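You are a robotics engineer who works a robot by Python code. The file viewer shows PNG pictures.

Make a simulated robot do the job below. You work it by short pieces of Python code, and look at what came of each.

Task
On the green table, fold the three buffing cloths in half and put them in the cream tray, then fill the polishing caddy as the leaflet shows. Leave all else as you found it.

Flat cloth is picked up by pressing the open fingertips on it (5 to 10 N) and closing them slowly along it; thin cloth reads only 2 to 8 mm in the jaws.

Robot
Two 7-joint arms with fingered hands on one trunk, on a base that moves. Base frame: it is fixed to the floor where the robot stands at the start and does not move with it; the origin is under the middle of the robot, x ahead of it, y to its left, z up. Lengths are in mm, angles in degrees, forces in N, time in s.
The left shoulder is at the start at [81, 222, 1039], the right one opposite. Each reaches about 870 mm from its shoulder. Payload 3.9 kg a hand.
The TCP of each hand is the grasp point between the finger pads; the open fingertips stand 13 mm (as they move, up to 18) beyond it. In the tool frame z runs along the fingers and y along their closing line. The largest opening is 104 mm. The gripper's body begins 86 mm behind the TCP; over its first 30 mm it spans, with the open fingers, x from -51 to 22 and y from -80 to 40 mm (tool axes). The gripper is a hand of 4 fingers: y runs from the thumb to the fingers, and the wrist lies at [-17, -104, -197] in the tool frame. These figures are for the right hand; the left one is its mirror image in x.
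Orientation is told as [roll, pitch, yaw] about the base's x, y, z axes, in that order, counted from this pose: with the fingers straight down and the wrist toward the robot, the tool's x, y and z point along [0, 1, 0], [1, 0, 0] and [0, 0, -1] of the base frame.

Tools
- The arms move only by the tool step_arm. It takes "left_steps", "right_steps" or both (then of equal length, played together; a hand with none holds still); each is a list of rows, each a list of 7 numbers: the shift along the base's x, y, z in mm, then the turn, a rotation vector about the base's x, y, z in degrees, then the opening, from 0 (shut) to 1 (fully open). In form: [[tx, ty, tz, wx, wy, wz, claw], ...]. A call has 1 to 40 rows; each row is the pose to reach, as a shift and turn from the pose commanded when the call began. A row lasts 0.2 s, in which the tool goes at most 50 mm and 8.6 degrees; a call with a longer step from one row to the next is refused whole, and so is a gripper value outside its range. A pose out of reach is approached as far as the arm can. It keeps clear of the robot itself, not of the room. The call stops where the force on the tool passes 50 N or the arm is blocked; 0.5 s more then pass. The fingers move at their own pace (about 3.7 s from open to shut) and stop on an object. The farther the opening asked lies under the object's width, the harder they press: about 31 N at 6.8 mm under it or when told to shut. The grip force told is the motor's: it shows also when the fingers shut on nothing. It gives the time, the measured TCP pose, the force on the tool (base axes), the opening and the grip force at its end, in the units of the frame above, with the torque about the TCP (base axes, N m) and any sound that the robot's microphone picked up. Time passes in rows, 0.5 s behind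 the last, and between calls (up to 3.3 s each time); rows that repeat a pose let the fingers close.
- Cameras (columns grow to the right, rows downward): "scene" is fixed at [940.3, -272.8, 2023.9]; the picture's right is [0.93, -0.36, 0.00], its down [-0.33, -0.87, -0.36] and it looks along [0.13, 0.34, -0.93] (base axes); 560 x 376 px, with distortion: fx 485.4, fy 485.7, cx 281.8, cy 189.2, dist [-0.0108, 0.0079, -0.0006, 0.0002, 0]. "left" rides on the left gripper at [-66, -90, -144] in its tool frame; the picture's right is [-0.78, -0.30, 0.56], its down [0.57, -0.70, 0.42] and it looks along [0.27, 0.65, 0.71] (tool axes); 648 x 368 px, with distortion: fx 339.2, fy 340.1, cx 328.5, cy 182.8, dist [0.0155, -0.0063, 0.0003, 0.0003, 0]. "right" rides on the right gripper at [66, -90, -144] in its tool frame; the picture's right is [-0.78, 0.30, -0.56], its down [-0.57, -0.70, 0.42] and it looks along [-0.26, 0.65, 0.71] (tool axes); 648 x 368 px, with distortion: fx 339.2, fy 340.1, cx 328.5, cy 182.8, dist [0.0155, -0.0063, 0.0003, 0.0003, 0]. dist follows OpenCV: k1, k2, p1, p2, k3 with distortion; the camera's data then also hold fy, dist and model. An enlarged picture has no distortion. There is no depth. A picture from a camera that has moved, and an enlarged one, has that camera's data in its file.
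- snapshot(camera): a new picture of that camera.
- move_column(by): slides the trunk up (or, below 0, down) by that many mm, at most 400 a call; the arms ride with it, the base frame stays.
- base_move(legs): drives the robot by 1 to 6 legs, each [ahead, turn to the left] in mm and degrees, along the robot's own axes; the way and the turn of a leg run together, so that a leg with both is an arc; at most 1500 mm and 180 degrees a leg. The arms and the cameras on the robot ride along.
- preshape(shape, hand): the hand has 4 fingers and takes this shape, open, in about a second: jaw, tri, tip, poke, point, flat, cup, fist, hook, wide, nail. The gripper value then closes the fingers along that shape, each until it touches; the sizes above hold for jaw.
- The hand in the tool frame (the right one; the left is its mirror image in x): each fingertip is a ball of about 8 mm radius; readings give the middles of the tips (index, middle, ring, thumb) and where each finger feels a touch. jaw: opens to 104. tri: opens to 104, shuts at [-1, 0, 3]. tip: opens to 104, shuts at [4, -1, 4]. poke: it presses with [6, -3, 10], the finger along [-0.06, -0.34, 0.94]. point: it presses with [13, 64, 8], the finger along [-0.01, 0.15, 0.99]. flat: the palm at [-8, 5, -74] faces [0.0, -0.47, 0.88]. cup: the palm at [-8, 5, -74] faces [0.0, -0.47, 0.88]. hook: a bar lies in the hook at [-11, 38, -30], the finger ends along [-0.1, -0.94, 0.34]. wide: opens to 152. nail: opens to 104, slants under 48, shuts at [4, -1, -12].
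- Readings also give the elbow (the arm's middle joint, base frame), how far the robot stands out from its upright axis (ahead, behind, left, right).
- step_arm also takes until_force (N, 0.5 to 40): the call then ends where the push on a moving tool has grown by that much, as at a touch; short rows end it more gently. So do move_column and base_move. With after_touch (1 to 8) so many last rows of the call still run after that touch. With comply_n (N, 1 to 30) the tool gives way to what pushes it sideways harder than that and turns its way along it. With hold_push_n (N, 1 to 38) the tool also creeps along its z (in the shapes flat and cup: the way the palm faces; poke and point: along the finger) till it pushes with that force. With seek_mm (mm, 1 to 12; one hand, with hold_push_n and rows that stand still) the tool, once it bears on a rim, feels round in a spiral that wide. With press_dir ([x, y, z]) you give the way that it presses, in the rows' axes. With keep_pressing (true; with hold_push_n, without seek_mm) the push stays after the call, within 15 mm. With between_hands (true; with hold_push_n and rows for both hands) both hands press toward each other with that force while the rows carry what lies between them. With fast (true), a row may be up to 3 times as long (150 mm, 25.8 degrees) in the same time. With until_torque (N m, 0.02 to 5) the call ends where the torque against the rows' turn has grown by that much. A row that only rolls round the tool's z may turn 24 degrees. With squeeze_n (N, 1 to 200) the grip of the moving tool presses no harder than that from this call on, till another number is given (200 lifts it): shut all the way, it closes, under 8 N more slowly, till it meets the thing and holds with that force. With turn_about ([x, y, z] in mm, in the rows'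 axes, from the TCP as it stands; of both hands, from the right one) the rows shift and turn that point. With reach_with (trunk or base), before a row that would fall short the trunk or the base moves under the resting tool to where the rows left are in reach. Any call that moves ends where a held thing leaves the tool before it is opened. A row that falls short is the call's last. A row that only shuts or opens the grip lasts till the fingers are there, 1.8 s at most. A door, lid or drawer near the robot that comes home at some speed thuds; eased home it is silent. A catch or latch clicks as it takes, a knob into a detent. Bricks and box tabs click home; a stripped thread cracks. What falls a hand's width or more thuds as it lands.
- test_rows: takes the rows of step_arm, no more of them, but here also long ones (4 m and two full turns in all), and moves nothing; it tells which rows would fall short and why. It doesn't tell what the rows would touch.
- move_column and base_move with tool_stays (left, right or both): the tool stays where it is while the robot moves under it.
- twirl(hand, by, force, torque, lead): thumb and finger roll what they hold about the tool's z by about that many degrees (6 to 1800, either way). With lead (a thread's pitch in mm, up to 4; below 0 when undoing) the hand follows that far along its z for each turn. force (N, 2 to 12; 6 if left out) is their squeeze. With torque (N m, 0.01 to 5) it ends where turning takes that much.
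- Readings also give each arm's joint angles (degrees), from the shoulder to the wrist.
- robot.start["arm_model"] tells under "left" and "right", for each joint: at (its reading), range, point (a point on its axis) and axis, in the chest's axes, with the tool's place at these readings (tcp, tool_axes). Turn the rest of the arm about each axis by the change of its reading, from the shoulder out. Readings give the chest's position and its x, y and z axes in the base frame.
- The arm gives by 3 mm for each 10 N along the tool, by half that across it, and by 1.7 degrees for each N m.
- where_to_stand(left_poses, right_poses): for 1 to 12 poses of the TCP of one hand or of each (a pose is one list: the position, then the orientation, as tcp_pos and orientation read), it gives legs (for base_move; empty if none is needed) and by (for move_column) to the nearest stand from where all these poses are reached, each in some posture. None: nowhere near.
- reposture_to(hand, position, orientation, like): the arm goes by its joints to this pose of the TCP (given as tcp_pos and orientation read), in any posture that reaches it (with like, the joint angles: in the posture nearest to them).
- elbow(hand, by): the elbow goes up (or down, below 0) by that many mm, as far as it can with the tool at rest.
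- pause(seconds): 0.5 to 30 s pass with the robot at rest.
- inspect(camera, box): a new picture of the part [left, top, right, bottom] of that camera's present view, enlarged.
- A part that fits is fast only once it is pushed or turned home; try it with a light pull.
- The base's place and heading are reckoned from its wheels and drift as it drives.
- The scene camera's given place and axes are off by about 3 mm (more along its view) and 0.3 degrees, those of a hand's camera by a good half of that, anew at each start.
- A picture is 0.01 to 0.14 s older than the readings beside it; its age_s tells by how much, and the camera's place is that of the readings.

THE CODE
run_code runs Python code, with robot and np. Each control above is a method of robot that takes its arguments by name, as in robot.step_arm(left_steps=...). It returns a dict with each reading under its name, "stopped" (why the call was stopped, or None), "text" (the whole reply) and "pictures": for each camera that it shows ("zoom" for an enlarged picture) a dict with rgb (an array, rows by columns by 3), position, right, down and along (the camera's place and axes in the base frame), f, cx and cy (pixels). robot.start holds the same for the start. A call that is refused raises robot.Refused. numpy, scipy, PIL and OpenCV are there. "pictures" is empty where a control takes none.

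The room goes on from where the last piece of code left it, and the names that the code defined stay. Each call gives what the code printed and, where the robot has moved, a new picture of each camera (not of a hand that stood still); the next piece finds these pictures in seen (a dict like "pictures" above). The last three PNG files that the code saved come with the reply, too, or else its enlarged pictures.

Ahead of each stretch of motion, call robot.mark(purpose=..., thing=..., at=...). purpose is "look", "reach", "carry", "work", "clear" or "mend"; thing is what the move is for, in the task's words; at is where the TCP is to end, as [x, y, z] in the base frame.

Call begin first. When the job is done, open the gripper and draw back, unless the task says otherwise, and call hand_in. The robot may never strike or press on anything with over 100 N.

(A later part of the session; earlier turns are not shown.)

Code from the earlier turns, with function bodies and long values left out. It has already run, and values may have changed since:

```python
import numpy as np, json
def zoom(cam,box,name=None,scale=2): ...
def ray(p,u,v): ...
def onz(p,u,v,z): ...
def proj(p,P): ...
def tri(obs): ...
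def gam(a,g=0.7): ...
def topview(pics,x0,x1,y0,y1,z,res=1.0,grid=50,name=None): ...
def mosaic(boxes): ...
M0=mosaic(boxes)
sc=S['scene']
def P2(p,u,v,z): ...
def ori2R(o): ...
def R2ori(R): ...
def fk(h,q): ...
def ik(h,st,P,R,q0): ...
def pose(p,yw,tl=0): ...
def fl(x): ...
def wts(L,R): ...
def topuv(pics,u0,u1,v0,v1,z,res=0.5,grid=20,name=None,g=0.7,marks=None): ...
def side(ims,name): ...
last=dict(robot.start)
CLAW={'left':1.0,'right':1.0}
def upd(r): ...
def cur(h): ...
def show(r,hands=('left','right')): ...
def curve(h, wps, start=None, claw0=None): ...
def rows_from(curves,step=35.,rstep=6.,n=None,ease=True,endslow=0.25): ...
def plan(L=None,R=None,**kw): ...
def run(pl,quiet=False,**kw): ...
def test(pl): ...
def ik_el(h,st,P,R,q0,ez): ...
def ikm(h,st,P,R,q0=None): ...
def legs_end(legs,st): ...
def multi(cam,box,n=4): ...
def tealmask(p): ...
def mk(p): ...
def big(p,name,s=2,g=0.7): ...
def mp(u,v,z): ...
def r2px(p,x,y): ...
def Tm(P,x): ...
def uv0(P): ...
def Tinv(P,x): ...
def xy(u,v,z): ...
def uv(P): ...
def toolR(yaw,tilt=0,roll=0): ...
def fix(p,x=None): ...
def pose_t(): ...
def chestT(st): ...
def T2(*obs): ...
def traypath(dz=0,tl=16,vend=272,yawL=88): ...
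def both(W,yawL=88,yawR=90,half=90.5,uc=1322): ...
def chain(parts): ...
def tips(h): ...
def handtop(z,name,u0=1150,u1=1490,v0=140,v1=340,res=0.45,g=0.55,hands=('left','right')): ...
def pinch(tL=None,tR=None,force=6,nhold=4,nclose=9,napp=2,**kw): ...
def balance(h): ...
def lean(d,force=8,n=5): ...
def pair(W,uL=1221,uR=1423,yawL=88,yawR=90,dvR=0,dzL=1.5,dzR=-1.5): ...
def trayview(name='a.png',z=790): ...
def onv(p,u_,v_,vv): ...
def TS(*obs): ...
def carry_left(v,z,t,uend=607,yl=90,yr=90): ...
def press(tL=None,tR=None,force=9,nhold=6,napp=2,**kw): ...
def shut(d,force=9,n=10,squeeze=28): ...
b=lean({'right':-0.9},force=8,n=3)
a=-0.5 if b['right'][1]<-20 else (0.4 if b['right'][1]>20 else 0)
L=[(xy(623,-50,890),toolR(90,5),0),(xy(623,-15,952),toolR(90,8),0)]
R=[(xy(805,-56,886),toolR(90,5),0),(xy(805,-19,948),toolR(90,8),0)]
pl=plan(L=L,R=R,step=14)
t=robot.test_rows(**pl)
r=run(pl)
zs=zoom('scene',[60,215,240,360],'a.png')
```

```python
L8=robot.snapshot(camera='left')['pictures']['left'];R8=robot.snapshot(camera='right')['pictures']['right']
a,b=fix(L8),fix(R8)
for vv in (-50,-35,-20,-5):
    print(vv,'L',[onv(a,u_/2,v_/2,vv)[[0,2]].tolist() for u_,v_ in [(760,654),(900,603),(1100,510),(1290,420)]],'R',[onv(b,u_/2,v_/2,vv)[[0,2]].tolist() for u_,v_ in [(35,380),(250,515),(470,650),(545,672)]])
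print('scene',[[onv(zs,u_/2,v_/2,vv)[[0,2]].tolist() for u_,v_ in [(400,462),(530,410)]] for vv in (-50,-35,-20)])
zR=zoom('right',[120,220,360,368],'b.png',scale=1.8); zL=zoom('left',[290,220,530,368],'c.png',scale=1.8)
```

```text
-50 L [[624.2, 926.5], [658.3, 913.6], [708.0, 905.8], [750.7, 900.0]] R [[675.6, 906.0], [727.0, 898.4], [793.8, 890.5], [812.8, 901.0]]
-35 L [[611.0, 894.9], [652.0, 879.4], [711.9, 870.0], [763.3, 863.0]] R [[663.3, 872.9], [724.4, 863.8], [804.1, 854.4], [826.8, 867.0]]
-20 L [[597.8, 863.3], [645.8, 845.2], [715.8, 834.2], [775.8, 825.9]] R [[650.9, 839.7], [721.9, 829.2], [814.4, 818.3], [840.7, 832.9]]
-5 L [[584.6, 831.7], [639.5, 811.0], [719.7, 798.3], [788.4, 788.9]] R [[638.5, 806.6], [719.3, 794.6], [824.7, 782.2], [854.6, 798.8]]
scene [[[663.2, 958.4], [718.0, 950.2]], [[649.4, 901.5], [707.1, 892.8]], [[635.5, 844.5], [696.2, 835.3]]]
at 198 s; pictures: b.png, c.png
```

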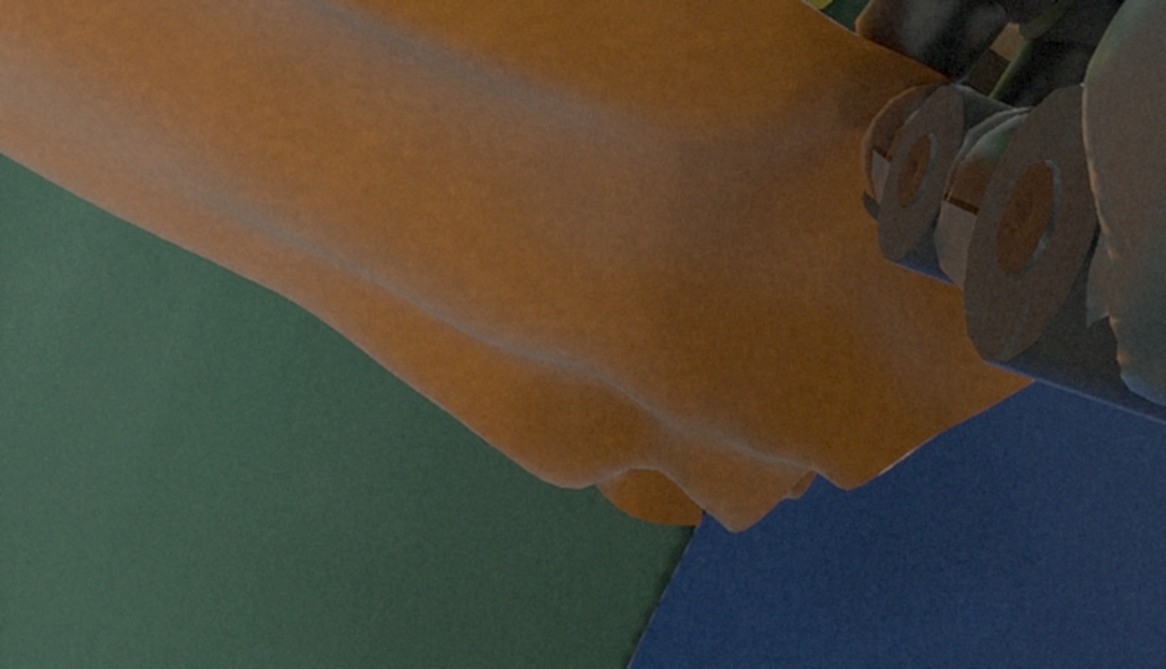

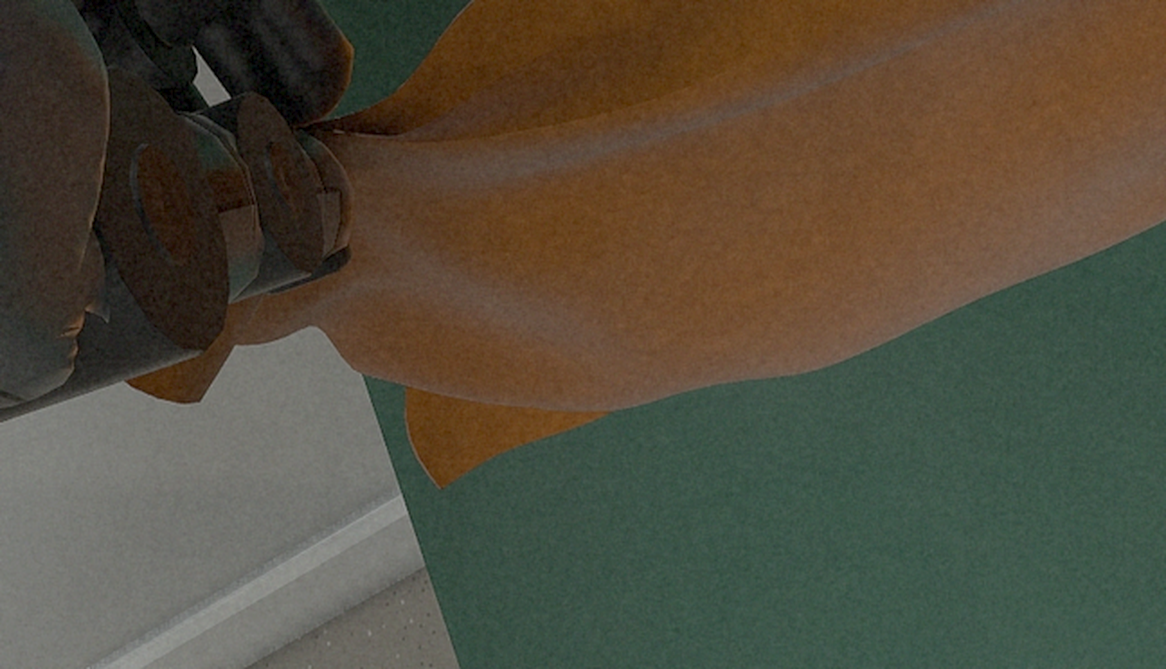

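```python
def pair2(W,half=91,yawL=90,yawR=90,dv=0,dz=0):
    L=[(xy(u-half,v-dv/2,z+dz/2),toolR(yawL,t),0) for u,v,z,t in W]
    R=[(xy(u+half,v+dv/2,z-dz/2),toolR(yawR,t),0) for u,v,z,t in W]
    return L,R
L,R=pair2([(740,45,950,10),(1000,65,950,16),(1322,100,945,22)],dz=3,yawL=89)
pl=plan(L=L,R=R,step=32); t=robot.test_rows(**pl); print(t['text'][:600])
```

```text
every row is in reach
left fingertips at the last pose, as now bent (base frame): [[1263.0, 199.0, 947.0], [1244.0, 195.0, 944.0], [1227.0, 190.0, 946.0], [1256.0, 185.0, 941.0]]
right fingertips at the last pose, as now bent (base frame): [[1430.0, 211.0, 943.0], [1449.0, 209.0, 943.0], [1470.0, 171.0, 1001.0], [1437.0, 196.0, 942.0]]
at 198 s; pictures: scene
```

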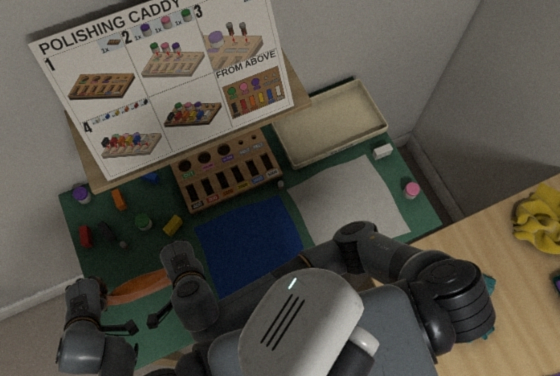

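```python
robot.mark(purpose='carry',thing='orange buffing cloth',at=fl(xy(1413,274,806)))
L,R=pair2([(740,45,956,10),(1000,65,960,16),(1322,105,955,22)],dz=3,yawL=89)
pl=plan(L=L,R=R,step=32); t=robot.test_rows(**pl); print(t['text'][:100])
r=run(pl)
r=upd(robot.move_column(by=-145,tool_stays='both')); show(r); print(r['chest position'])
```

```text
every row is in reach
left fingertips at the last pose, as now bent (base frame): [[1263.0, 204.0, 9
t 203.0 stopped None
left uv [1230.8  104.2  956.3] ori [-0.1, -22.0, 92.2] F [-0.2, -0.4, -0.2] w 0.0 g 28.2 q [44, -9, -73, 69, -20, -88, 92] elb [869.0, -118.0, 1089.0]
right uv [1413.7  105.   952.8] ori [-0.2, -22.3, 93.0] F [-0.6, -0.9, -0.1] w 6.5 g 17.8 q [0, 84, -36, 101, -35, -9, 114] elb [1474.0, -374.0, 1245.0]
   left joints allow a turn about the tool's z of [170.0, 0.0]
   right joints allow a turn about the tool's z of [40.0, -320.0]
t 205.5 stopped None
left uv [1231.   104.9  956.9] ori [-0.2, -22.0, 92.1] F [0.1, -0.4, -0.4] w 0.0 g 27.9 q [50, -10, -64, 80, -18, -98, 81] elb [882.0, -98.0, 998.0]
right uv [1414.   105.2  952.9] ori [-0.3, -22.2, 93.1] F [-0.4, -0.8, 0.0] w 6.5 g 18.2 q [-7, 107, -24, 111, -29, -7, 128] elb [1470.0, -374.0, 1246.0]
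   right hand out of reach, approached as far as the arm can row 1
[1008.5, -318.2, 1176.3]
at 206 s; pictures: scene, right, left
```

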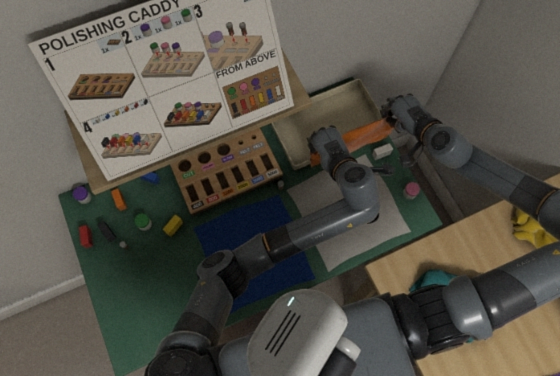

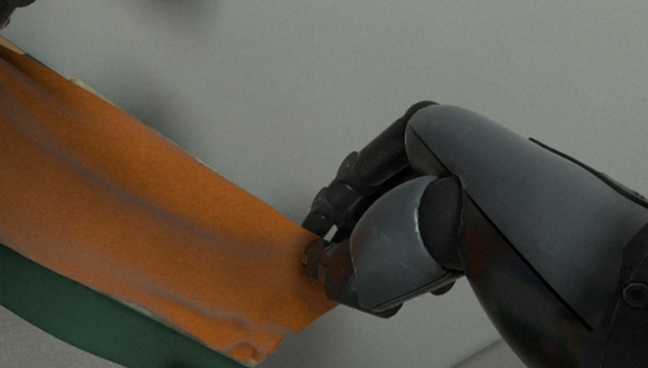

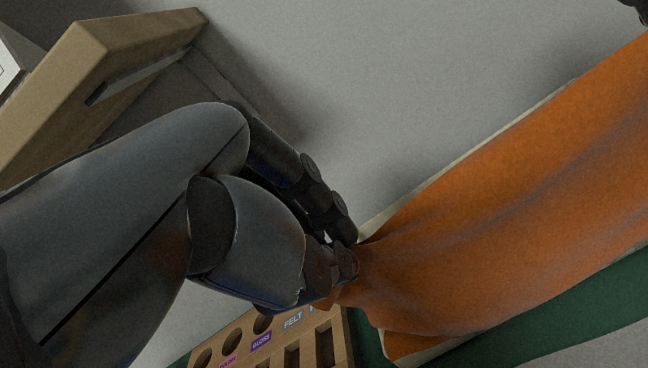

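```python
r=upd(robot.elbow(hand='right',by=-200)); show(r)
def traypath(dz=0,tl=10,vend=274,yawL=88,uc=1322,half=91):
    W=[(uc,128,935,22),(uc,150,895,22),(uc,225,872+dz,18),(uc,vend-8,830+dz,tl+1),(uc,vend,809+dz,tl)]
    L=[(xy(u-half,v,z+1),toolR(yawL,t),0) for u,v,z,t in W]
    R=[(xy(u+half,v,z-1),toolR(90,t),0) for u,v,z,t in W]
    return L,R
L,R=traypath(); pl=plan(L=L,R=R,step=14); t=robot.test_rows(**pl); print(t['text'][:500])
```

```text
t 208.1 stopped None
left uv [1230.6  105.1  956.2] ori [-0.1, -22.0, 92.2] F [0.2, -0.4, -0.3] w 0.0 g 27.6 q [50, -10, -64, 80, -18, -98, 81] elb [882.0, -97.0, 996.0]
right uv [1413.1  105.2  952.6] ori [-0.3, -22.5, 93.0] F [-0.3, -1.2, -0.4] w 6.5 g 17.7 q [-13, 64, 4, 124, 42, -40, 26] elb [1443.0, -414.0, 1047.0]
left hand would fall short: row 18, 19 (row 18: the arm is stretched; short by 12.0 mm and 1.0 degrees; the last pose is in reach with the trunk moved by -50.0 mm; with reach_with the robot looks for a place from which the rows are in reach)
left fingertips at the last pose, as now bent (base frame): [[1255.0, 373.0, 809.0], [1236.0, 369.0, 806.0], [1218.0, 364.0, 810.0], [1247.0, 358.0, 806.0]]
right fingertips at the last pose, as now bent (base frame): [[1420.0, 385.0, 806.0], [1440.0, 383.0,
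at 208 s; pictures: scene
```

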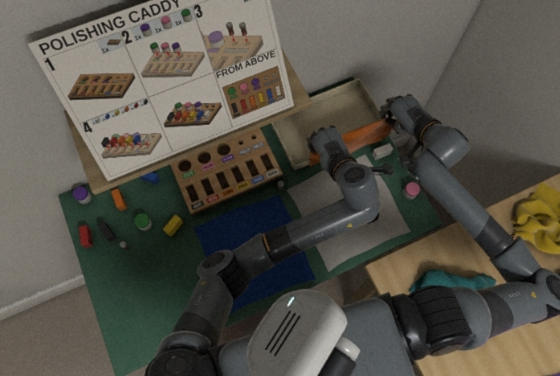

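```python
L,R=pair2([(1322,135,940,22)],dz=2,yawL=88); r=run(plan(L=L,R=R,step=16),quiet=True)
r=upd(robot.move_column(by=-38)); show(r)
L,R=traypath(); pl=plan(L=L[1:],R=R[1:],step=14); t=robot.test_rows(**pl); print(t['text'][:200])
if 'every row is in reach' in t['text']:
    r=run(pl); zs=trayview(); ps=handtop(791,'b.png',res=0.4)
```

```text
t 211.0 stopped None
left uv [1231.   134.4  903.1] ori [0.0, -22.0, 90.9] F [0.0, -0.5, -0.5] w 0.0 g 27.8 q [57, -4, -69, 78, -8, -94, 87] elb [869.0, -67.0, 982.0]
right uv [1413.1  135.1  902. ] ori [0.0, -22.0, 92.8] F [0.0, -0.8, 0.1] w 6.5 g 18.0 q [-5, 62, -3, 118, 40, -40, 26] elb [1443.0, -383.0, 1001.0]
every row is in reach
left fingertips at the last pose, as now bent (base frame): [[1255.0, 373.0, 809.0], [1236.0, 369.0, 806.0], [1218.0, 364.0, 810.0], [1247.0, 358.0, 806.0]]
right fingertips at t
t 214.9 stopped None
left uv [1231.3  274.3  810.1] ori [0.1, -10.4, 90.8] F [-0.3, -0.6, -0.1] w 0.0 g 28.2 q [81, -11, -96, 32, 44, -56, 90] elb [930.0, -59.0, 1066.0]
right uv [1412.6  273.9  806. ] ori [0.4, -9.7, 93.2] F [0.3, -0.3, -0.1] w 6.5 g 17.7 q [33, 48, -29, 76, 48, -44, 12] elb [1398.0, -212.0, 989.0]
   left joints allow a turn about the tool's z of [50.0, 0.0]
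   right joints allow a turn about the tool's z of [10.0, -50.0]
at 215 s; pictures: scene, right, left, a.png, b.png
```

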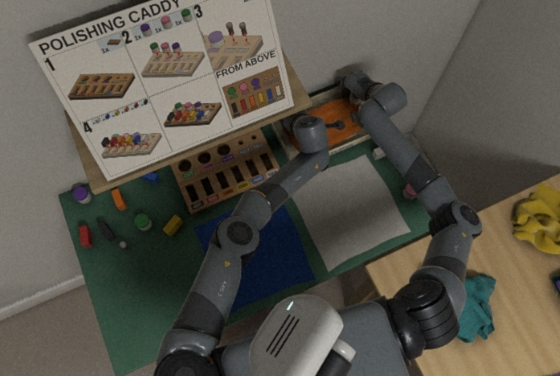

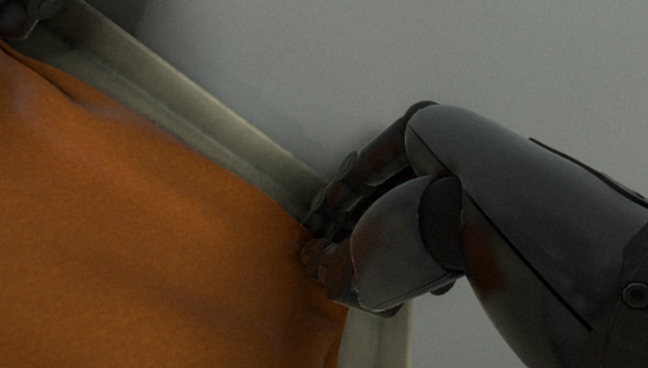

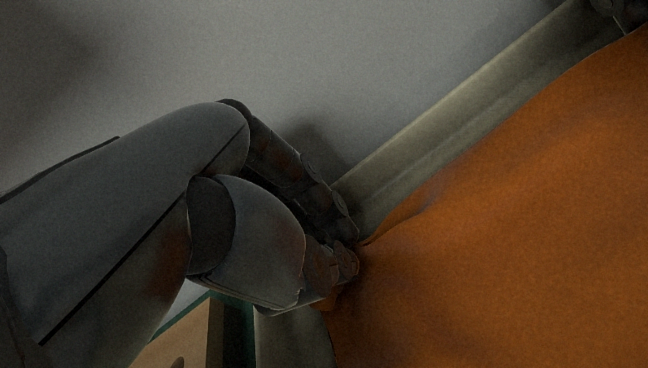

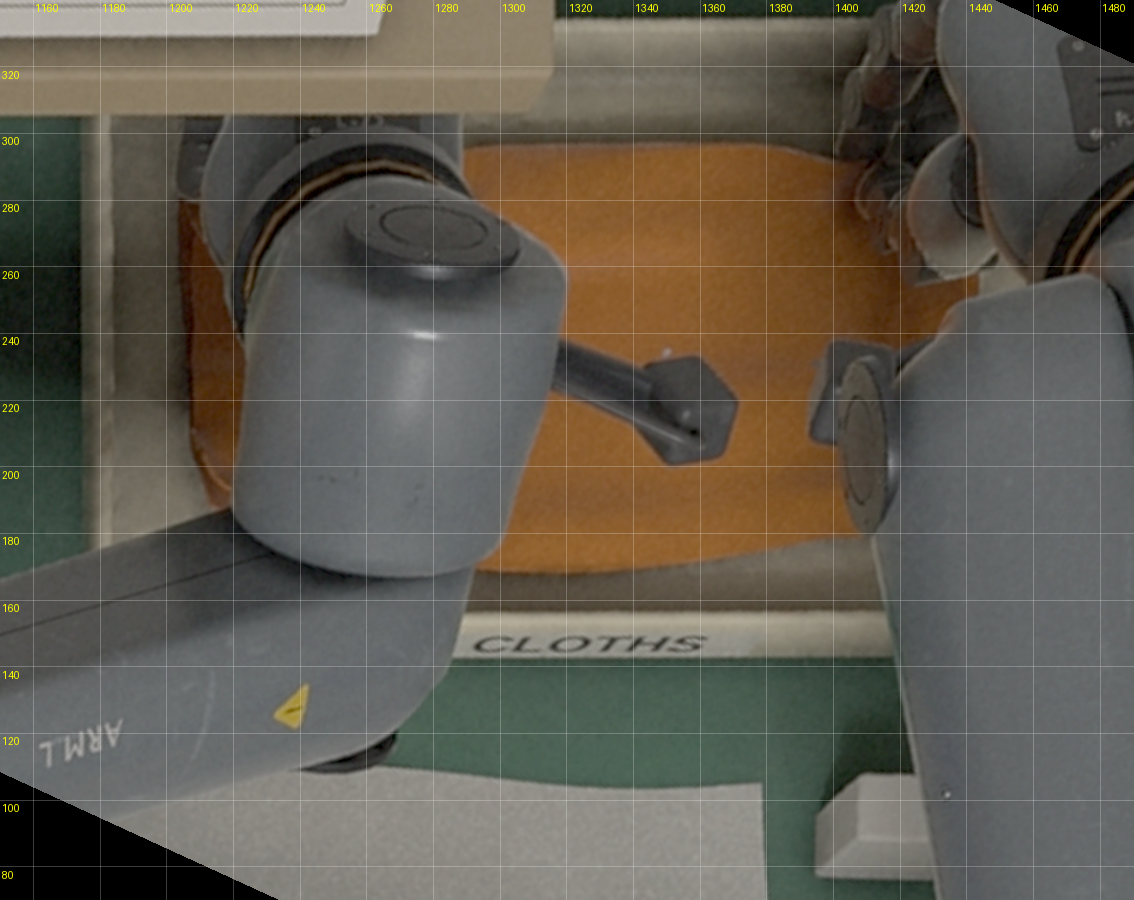

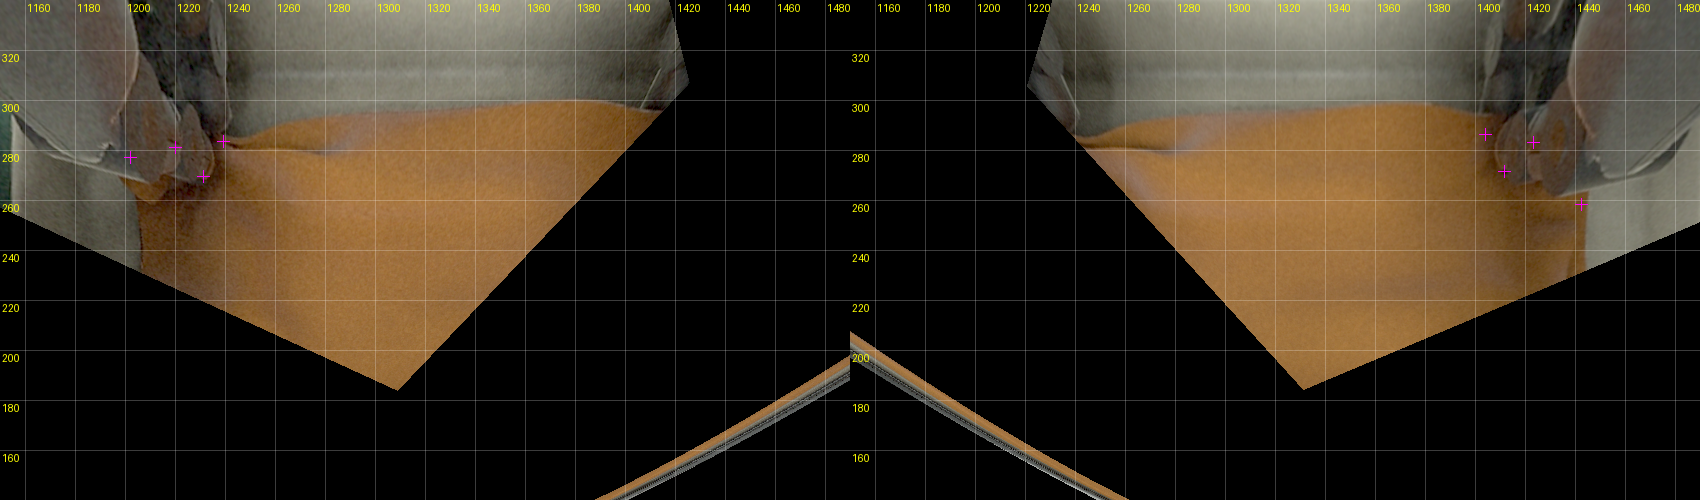

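```python
def both(W,yawL=88,yawR=90,half=91,uc=1322):
    L=[(xy(uc-half,v,z+1),toolR(yawL,t),c) for v,z,t,c in W]
    R=[(xy(uc+half,v,z-1),toolR(yawR,t),c) for v,z,t,c in W]
    return L,R
robot.mark(purpose='clear',thing='orange buffing cloth',at=fl(xy(1390,120,880)))
L1,R1_=both([(274,810,10,0.1),(274,812,10,0.28)])
L2,R2_=both([(281,824,13,0.28),(279,852,18,0.3),(200,880,18,0.4)])
L2+=[(xy(1190,60,870),toolR(89,8),0.46)]; R2_+=[(xy(1374,60,868),toolR(90,8),0.46)]
pl=chain([(L1,R1_,dict(n=6,ease=False)),(L2,R2_,dict(step=22))]); t=robot.test_rows(**pl); print(t['text'][:200])
r=run(pl); zs=trayview(); ps=handtop(791,'b.png',res=0.4)
```

```text
every row is in reach
left fingertips at the last pose, as now bent (base frame): [[1224.0, 157.0, 868.0], [1206.0, 153.0, 865.0], [1188.0, 148.0, 870.0], [1217.0, 142.0, 867.0]]
right fingertips at t
t 219.5 stopped None
left uv [1189.6   60.4  869.8] ori [0.2, -7.8, 92.1] F [-0.2, 0.0, -0.1] w 46.8 g 0.1 q [92, 14, -96, 103, 46, -90, 124] elb [842.0, 3.0, 1152.0]
right uv [1374.5   59.6  869. ] ori [-0.2, -8.1, 92.8] F [0.0, -0.2, 0.0] w 46.3 g 0.0 q [-14, 67, 0, 129, 42, -52, 30] elb [1447.0, -417.0, 1024.0]
   left joints allow a turn about the tool's z of [90.0, -60.0]
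   right joints allow a turn about the tool's z of [20.0, -210.0]
at 219 s; pictures: scene, right, left, a.png, b.png
```

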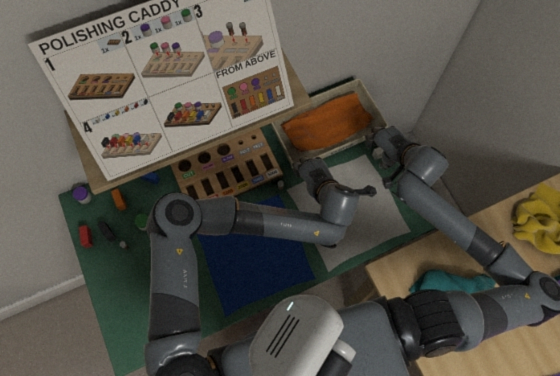

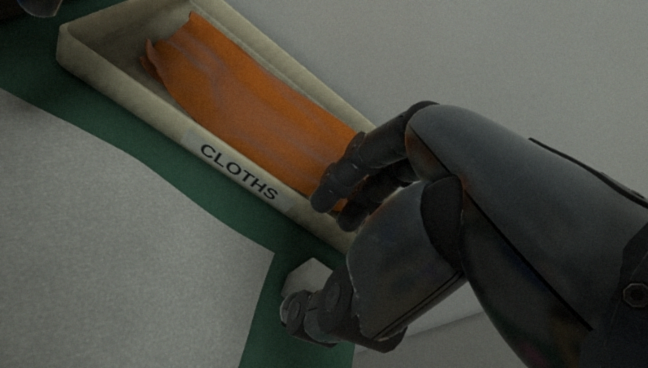

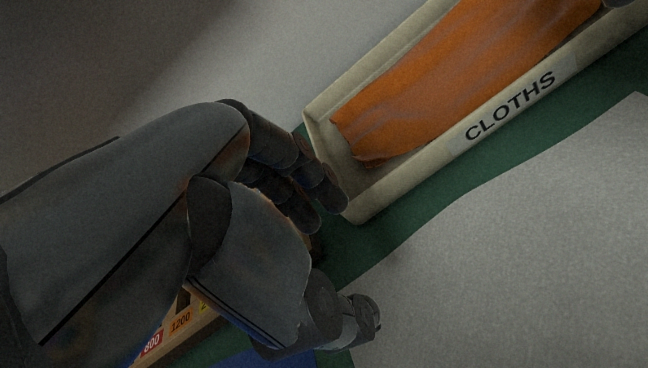

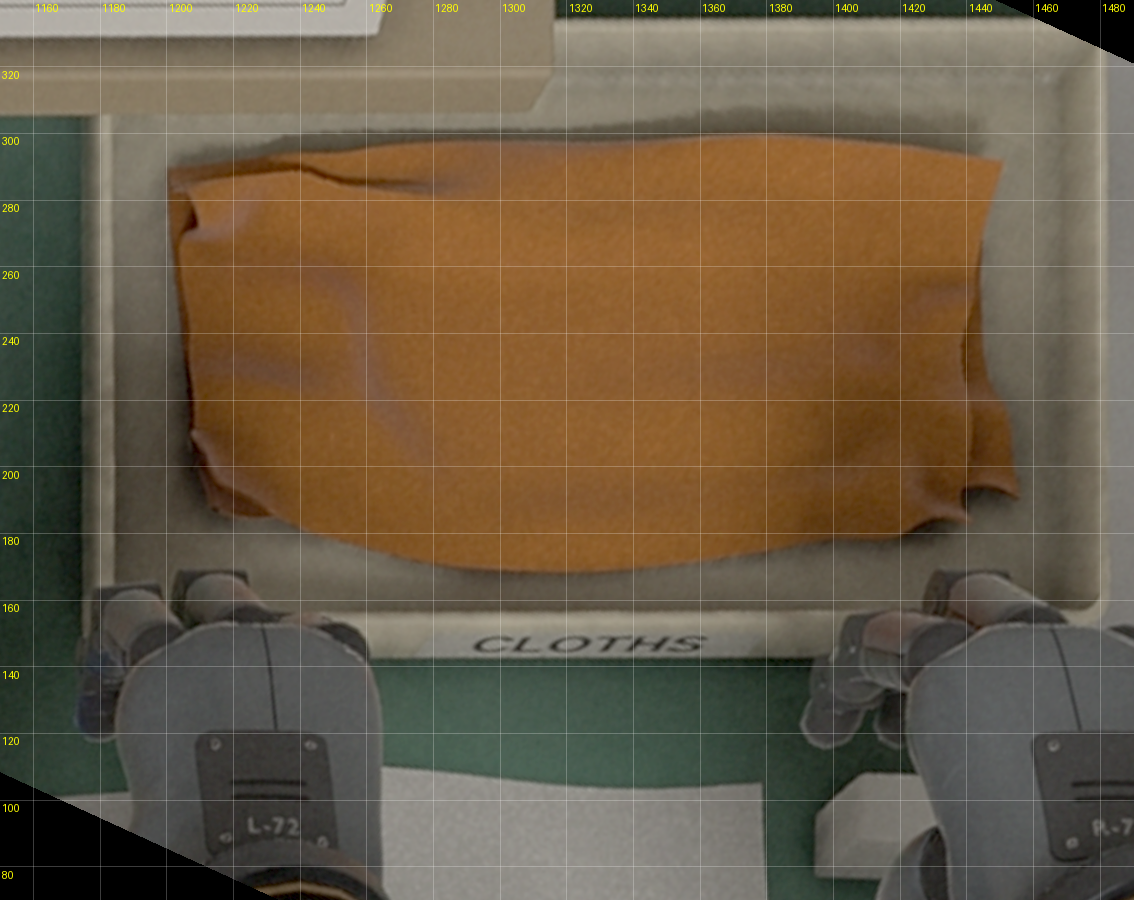

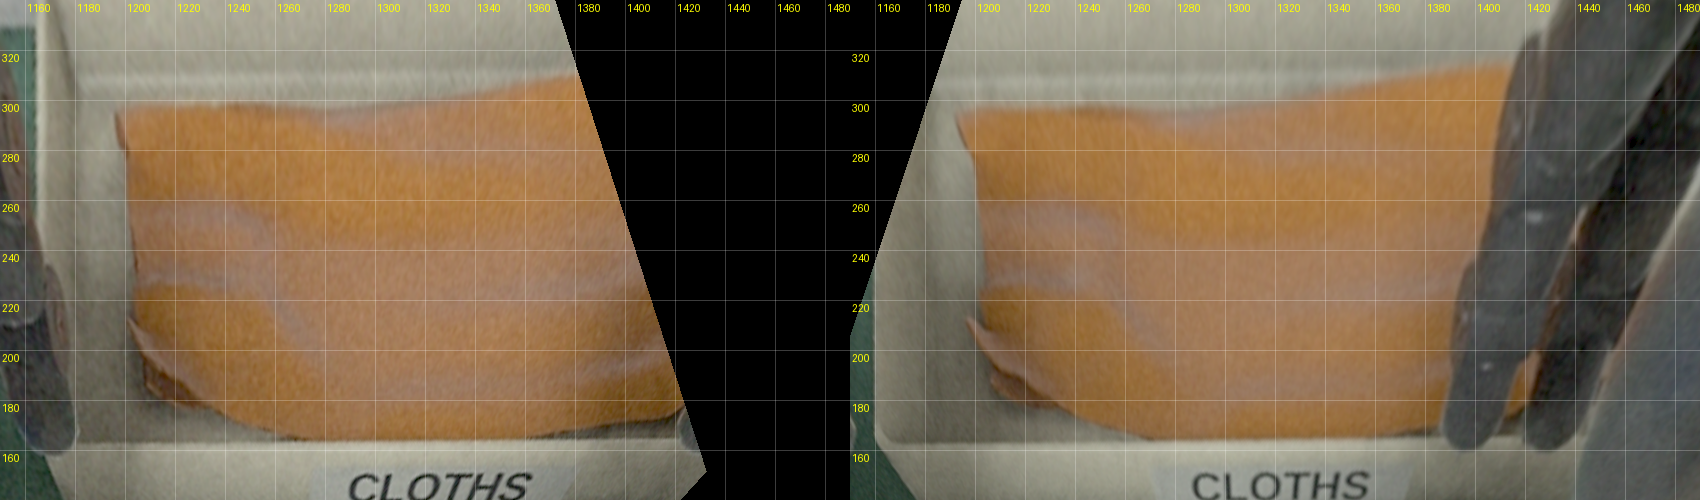

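```python
robot.mark(purpose='reach',thing='white buffing cloth',at=fl(xy(1353,-20,793)))
pl=plan(L=[(xy(1172,-5,840),toolR(90,3),0.46),(xy(1167,-24,813),toolR(90,0.3),0.46)],R=[(xy(1358,-2,838),toolR(90,3),0.46),(xy(1353,-20,810),toolR(90,0),0.46)],step=18)
t=robot.test_rows(**pl); print(t['text'][:300])
if 'every row is in reach' in t['text']:
    r=run(pl); ps=handtop(782,'b.png',1090,1450,-190,150,0.5); print(tips('left'),tips('right'))
    topuv([sc]+M0,1090,1450,-190,150,783,0.5,20,'a.png')
```

```text
every row is in reach
left fingertips at the last pose, as now bent (base frame): [[1207.0, 95.0, 809.0], [1186.0, 93.0, 809.0], [1165.0, 93.0, 813.0], [1200.0, 30.0, 810.0]]
right fingertips at the last pose, as now bent (base frame): [[1372.0, 107.0, 806.0], [1393.0, 108.0, 806.0], [1414.0, 71.0, 
t 221.5 stopped None
left uv [1167.6  -24.5  812.9] ori [-0.1, -0.4, 92.8] F [0.3, -0.3, 0.2] w 46.8 g 0.0 q [86, 12, -99, 111, 45, -93, 132] elb [841.0, 0.0, 1114.0]
right uv [1352.5  -20.2  809.9] ori [0.0, -0.1, 93.0] F [0.3, 0.0, -0.3] w 46.3 g 0.1 q [-28, 64, 0, 136, 38, -53, 30] elb [1432.0, -470.0, 1024.0]
   left joints allow a turn about the tool's z of [150.0, -50.0]
   right joints allow a turn about the tool's z of [20.0, -220.0]
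[[1178.3    7.9  809. ]
 [1156.8    7.2  808.7]
 [1136.7    8.3  812.7]
 [1167.4  -57.   809.8]] [[1342.6   11.   806. ]
 [1363.6   11.4  805.5]
 [1383.   -27.6  863.6]
 [1354.4  -52.1  806.7]]
at 221 s; pictures: scene, right, left, b.png, a.png
```

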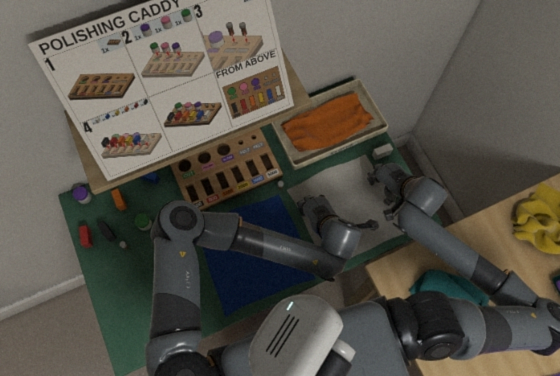

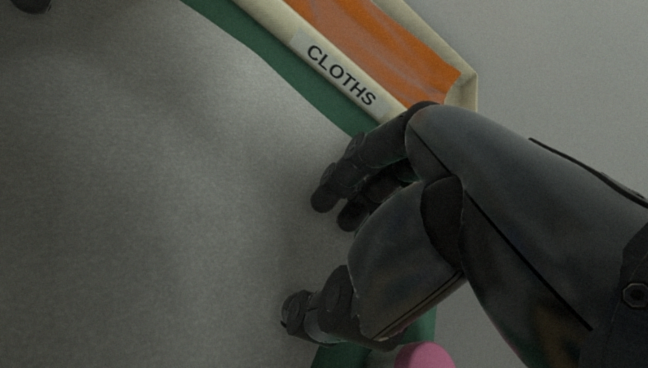

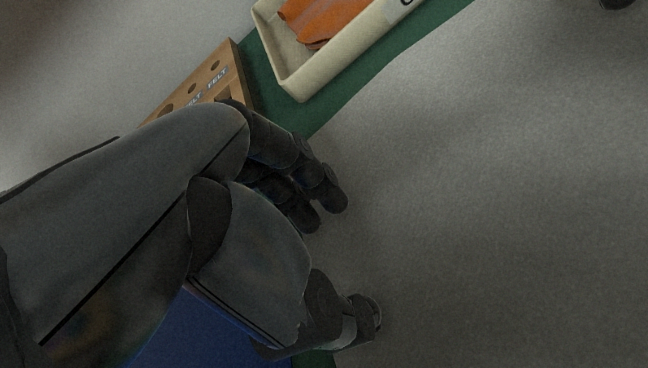

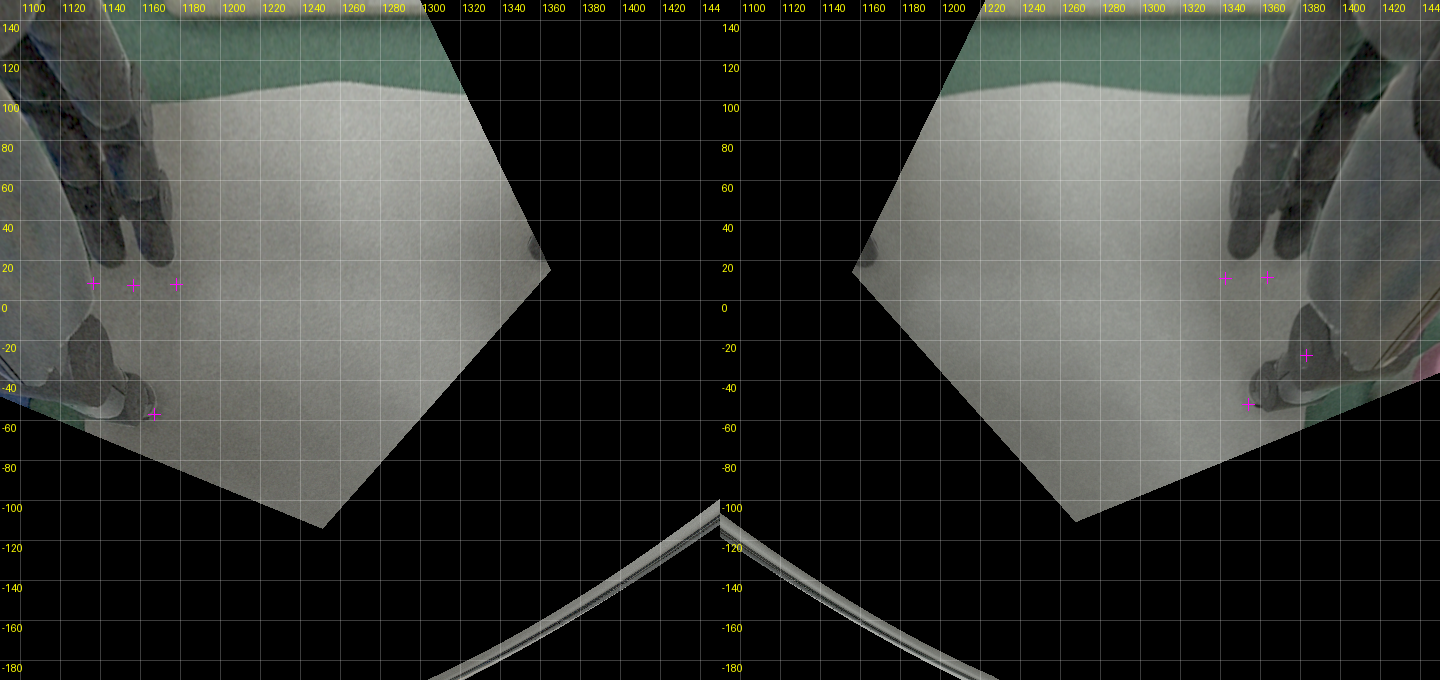

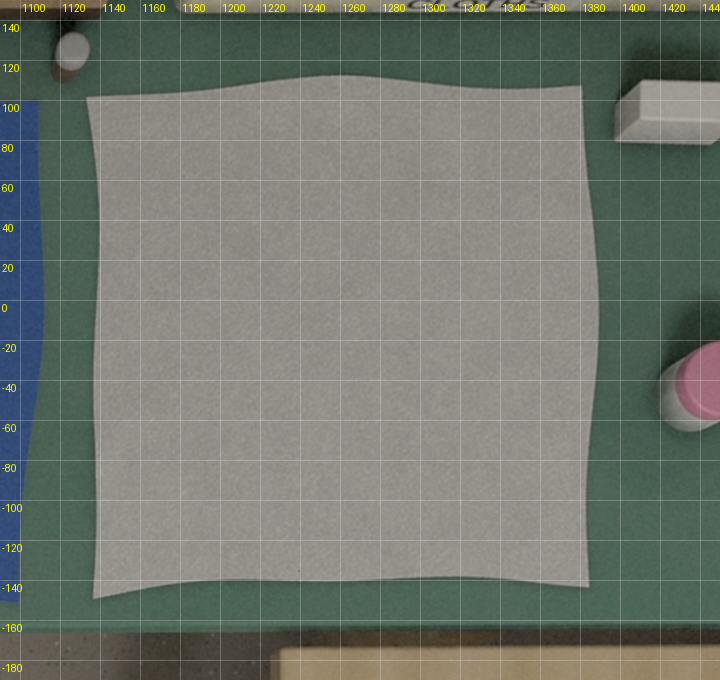

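```python
def settle(b,force=9,tries=2):
    for i in range(tries):
        d={h:(-0.8 if y<-20 else 0.8)*(0.6**i) for h,(x,y) in b.items() if abs(y)>20}
        if not d: break
        lean(d,force=force,n=3)
        b={h:balance(h) for h in b}
    return b
robot.mark(purpose='work',thing='white buffing cloth',at=fl(xy(1353,-22,795)))
b=press(xy(1167,-24.5,799),xy(1353,-22,797),force=9)
b=settle(b)
```

```text
t 223.6 stopped None
left uv [1167.3  -24.1  794.6] ori [-0.4, -0.2, 92.8] F [0.4, 0.8, 8.8] w 47.5 g 0.0 q [84, 11, -101, 109, 44, -91, 132] elb [842.0, -2.0, 1103.0]
right uv [1353.8  -21.2  794.3] ori [-0.3, -0.3, 93.1] F [2.0, -0.5, 10.1] w 47.0 g 0.1 q [-28, 63, -2, 134, 35, -52, 30] elb [1429.0, -470.0, 1018.0]
   left_mean force [-0.45, 0.32, 9.51]
   left_still pressing with 9
   right_mean force [2.46, 0.08, 10.15]
   right_still pressing with 9
   left joints allow a turn about the tool's z of [170.0, -60.0]
   right joints allow a turn about the tool's z of [20.0, -220.0]
left tool F [-0.2  1.1 -8.6] load centre x,y -4.3 -31.6 [[-10.6, 32.4, 4.1], [10.9, 32.2, 4.7], [31.0, 32.7, 0.4], [0.1, -32.5, 2.9]]
right tool F [ -1.7  -0.5 -10.4] load centre x,y -6.7 -18.6 [[9.5, 32.2, 3.9], [-11.1, 31.6, 4.5], [-30.4, -7.3, -53.7], [-1.8, -31.9, 3.1]]
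t 224.5 stopped None
left uv [1167.1  -23.6  794.3] ori [-0.6, 0.0, 92.9] F [-0.7, 1.2, 10.3] w 48.0 g 0.0 q [84, 11, -101, 109, 43, -91, 132] elb [840.0, -2.0, 1102.0]
   left_still pressing with 9
   right_still pressing with 9
   left joints allow a turn about the tool's z of [170.0, -60.0]
left tool F [  0.8   1.5 -10.1] load centre x,y -2.4 8.7 [[-9.6, 31.0, 4.3], [10.9, 32.2, 4.7], [31.0, 32.7, 0.4], [0.5, -33.1, 2.4]]
left tool F [  0.8   1.5 -10.1] load centre x,y -2.4 8.7 [[-9.6, 31.0, 4.3], [10.9, 32.2, 4.7], [31.0, 32.7, 0.4], [0.5, -33.1, 2.4]]
right tool F [-2.1 -0.7 -8.9] load centre x,y -10.7 -9.6 [[9.5, 32.2, 3.9], [-11.1, 31.6, 4.5], [-30.4, -7.3, -53.7], [-0.4, -32.9, 3.3]]
at 225 s; pictures: scene, right, left
```

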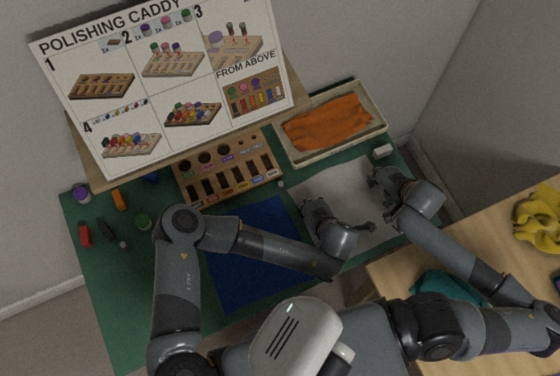

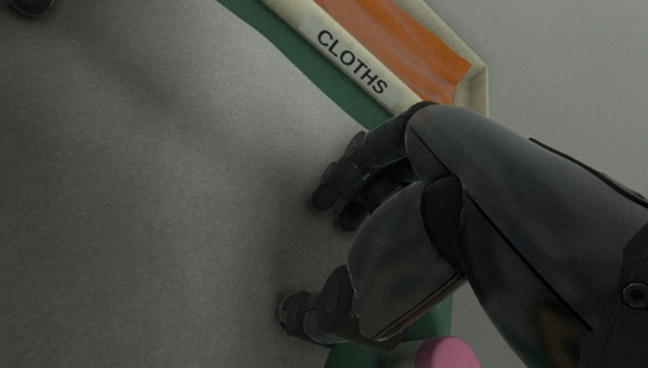

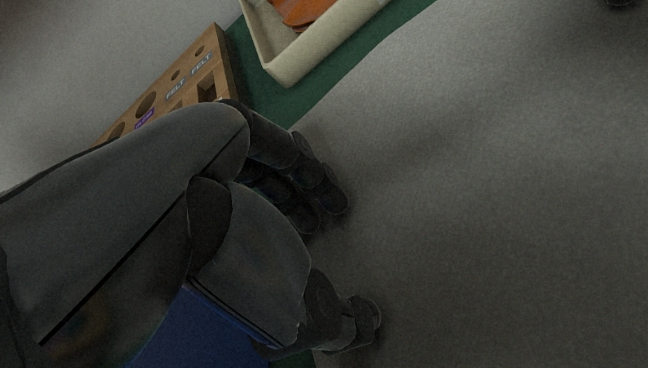

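```python
print(last['clock'],CLAW,uv(cur('left')[0]),uv(cur('right')[0]))
r=shut({'left':0.0,'right':-0.15},force=9,n=11,squeeze=20)
zs=multi('scene',[270,140,440,290],3); topuv([zs],1090,1450,-190,150,783,0.5,20,'a.png')
zL=zoom('left',[260,150,520,340],'b.png',scale=1.6); zR=zoom('right',[130,150,390,340],'c.png',scale=1.6)
```

```text
224.5 {'left': 0.46, 'right': 0.46} [1167.1  -23.6  794.3] [1353.9  -21.1  794.2]
t 228.6 stopped None
left uv [1166.5  -22.8  793.5] ori [-0.6, 0.0, 92.9] F [1.5, 2.9, 10.6] w 5.8 g 20.1 q [84, 11, -101, 109, 43, -91, 132] elb [840.0, -2.0, 1101.0]
right uv [1351.4  -20.7  793.5] ori [-0.1, -0.3, 93.2] F [-2.9, 0.0, 9.3] w 0.0 g 20.1 q [-28, 63, -2, 134, 35, -52, 30] elb [1428.0, -470.0, 1017.0]
   left_mean force [0.58, 2.44, 8.86]
   right_mean force [-1.11, -0.53, 8.79]
   left joints allow a turn about the tool's z of [170.0, -60.0]
   right joints allow a turn about the tool's z of [20.0, -220.0]
[[[-7.6, 9.4, 3.3], [11.0, 8.0, 2.9], [29.9, 5.8, -0.6], [-0.9, -1.3, -1.5]], [[7.1, 0.9, 3.0], [-11.9, 2.5, 0.6], [-30.6, -5.2, -64.0], [-1.5, -4.8, 0.0]]]
at 229 s; pictures: scene, right, left, a.png, b.png, c.png
```

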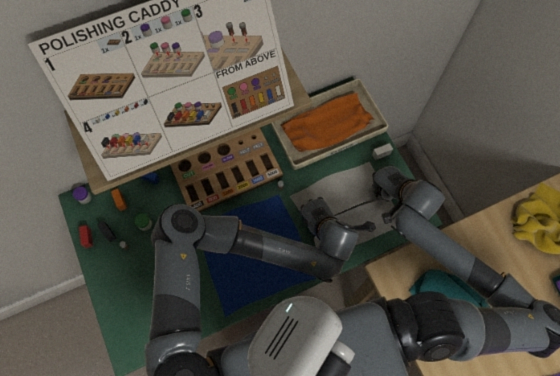

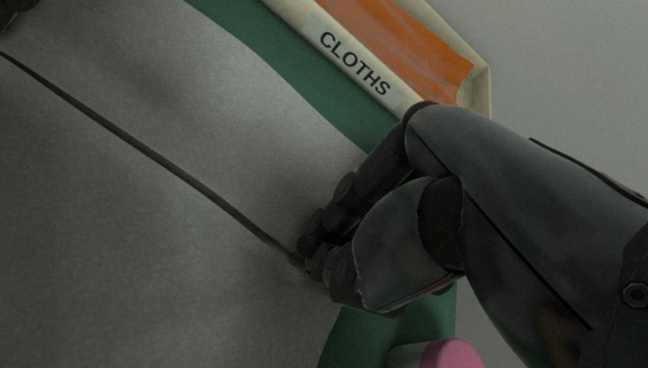

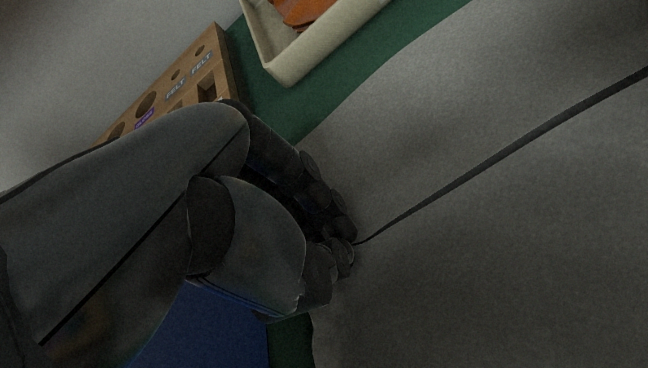

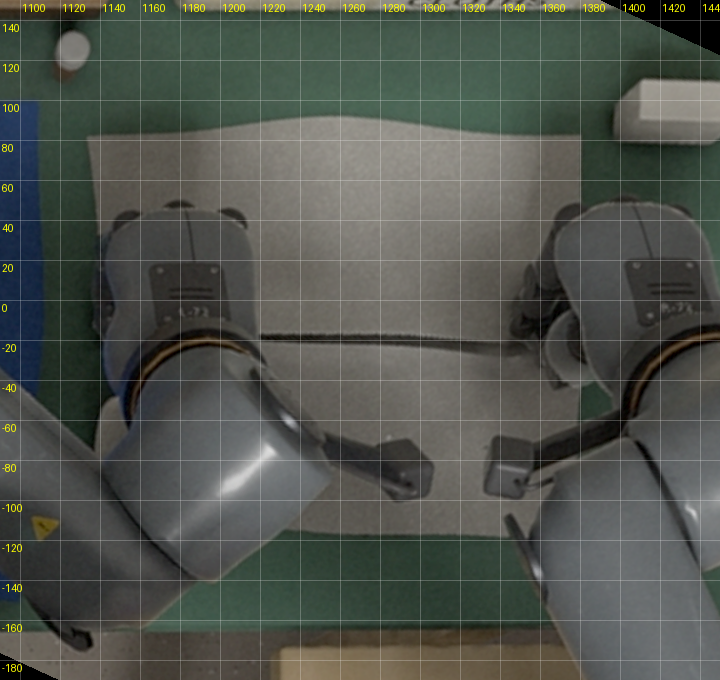

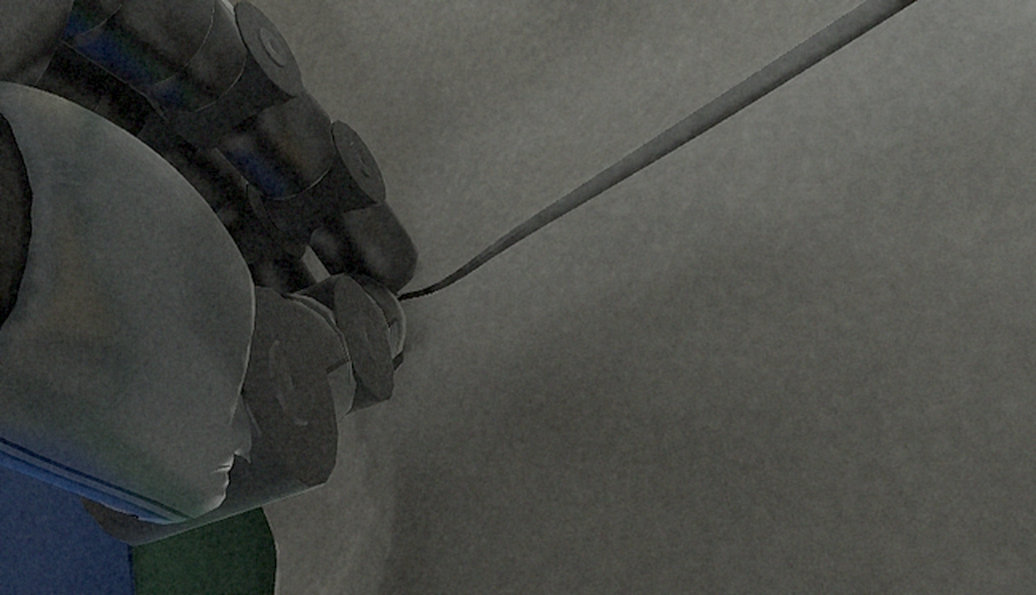

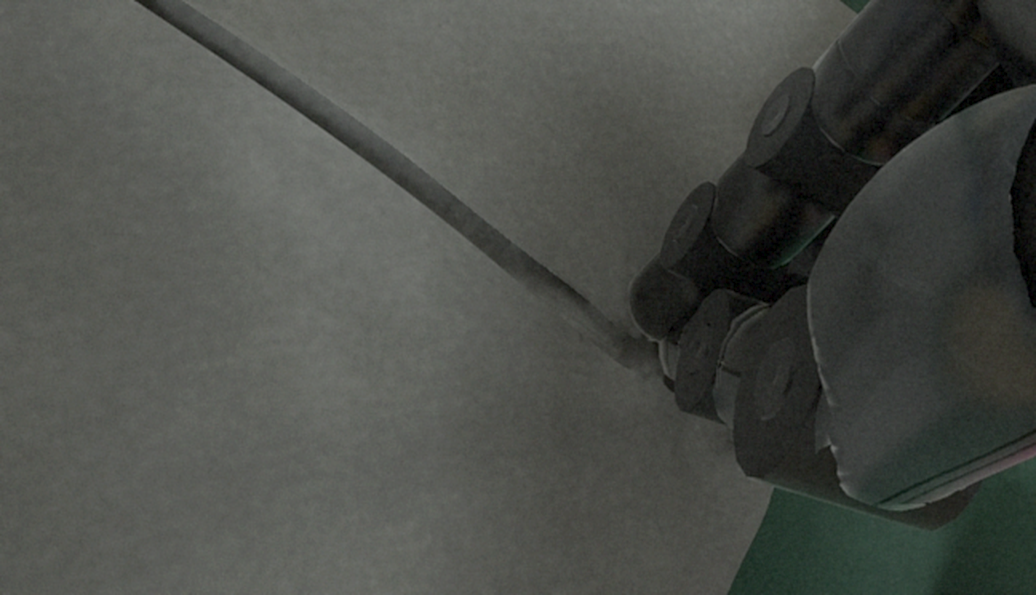

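```python
robot.mark(purpose='carry',thing='white buffing cloth',at=fl(xy(1351.4,-20,835)))
pL,RL=cur('left');pR,RR=cur('right')
L=[(xy(1167.5,-21,836),toolR(90,2),0)];R=[(xy(1350.5,-20,835),toolR(90,2),0)]
pl=plan(L,R,n=6)
print(np.round(pl['left_steps'],1))
r=run(pl)
print(r['left_fingertips'],r['right_fingertips'])
```

```text
[[ 0.1  0.2  4.6  0.2  0.1  0.   0. ]
 [ 0.3  0.6 13.9  0.6  0.2  0.   0. ]
 [ 0.5  1.  23.1  1.1  0.4  0.   0. ]
 [ 0.7  1.4 32.3  1.5  0.5  0.   0. ]
 [ 0.9  1.7 39.3  1.8  0.6  0.1  0. ]
 [ 0.9  1.8 42.5  2.   0.7  0.1  0. ]]
t 229.9 stopped stopped in row 5 (left hand): the held thing left the tool; the commanded pose is now the measured one
left uv [1167.6  -23.2  821.9] ori [0.2, -0.7, 92.8] F [-0.2, -0.4, 0.0] w 0.0 g 3.0 q [85, 12, -97, 111, 45, -94, 131] elb [839.0, 0.0, 1113.0]
right uv [1352.2  -21.1  820.7] ori [0.0, -1.1, 92.6] F [0.0, 0.0, -0.1] w 0.0 g 20.0 q [-30, 64, 3, 138, 38, -54, 31] elb [1431.0, -475.0, 1026.0]
   left joints allow a turn about the tool's z of [130.0, -50.0]
   right joints allow a turn about the tool's z of [20.0, -220.0]
   stopped in row 5 (left hand) the held thing left the tool; the commanded pose is now the measured one
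[[-7.3, 9.2, 3.9], [10.6, 3.7, 3.6], [29.9, 2.6, -0.2], [-1.2, -4.5, 2.7]] [[7.1, 0.9, 3.0], [-11.9, 2.5, 0.6], [-30.6, -5.2, -64.0], [-2.3, -4.0, -0.5]]
at 230 s; pictures: scene, right, left
```

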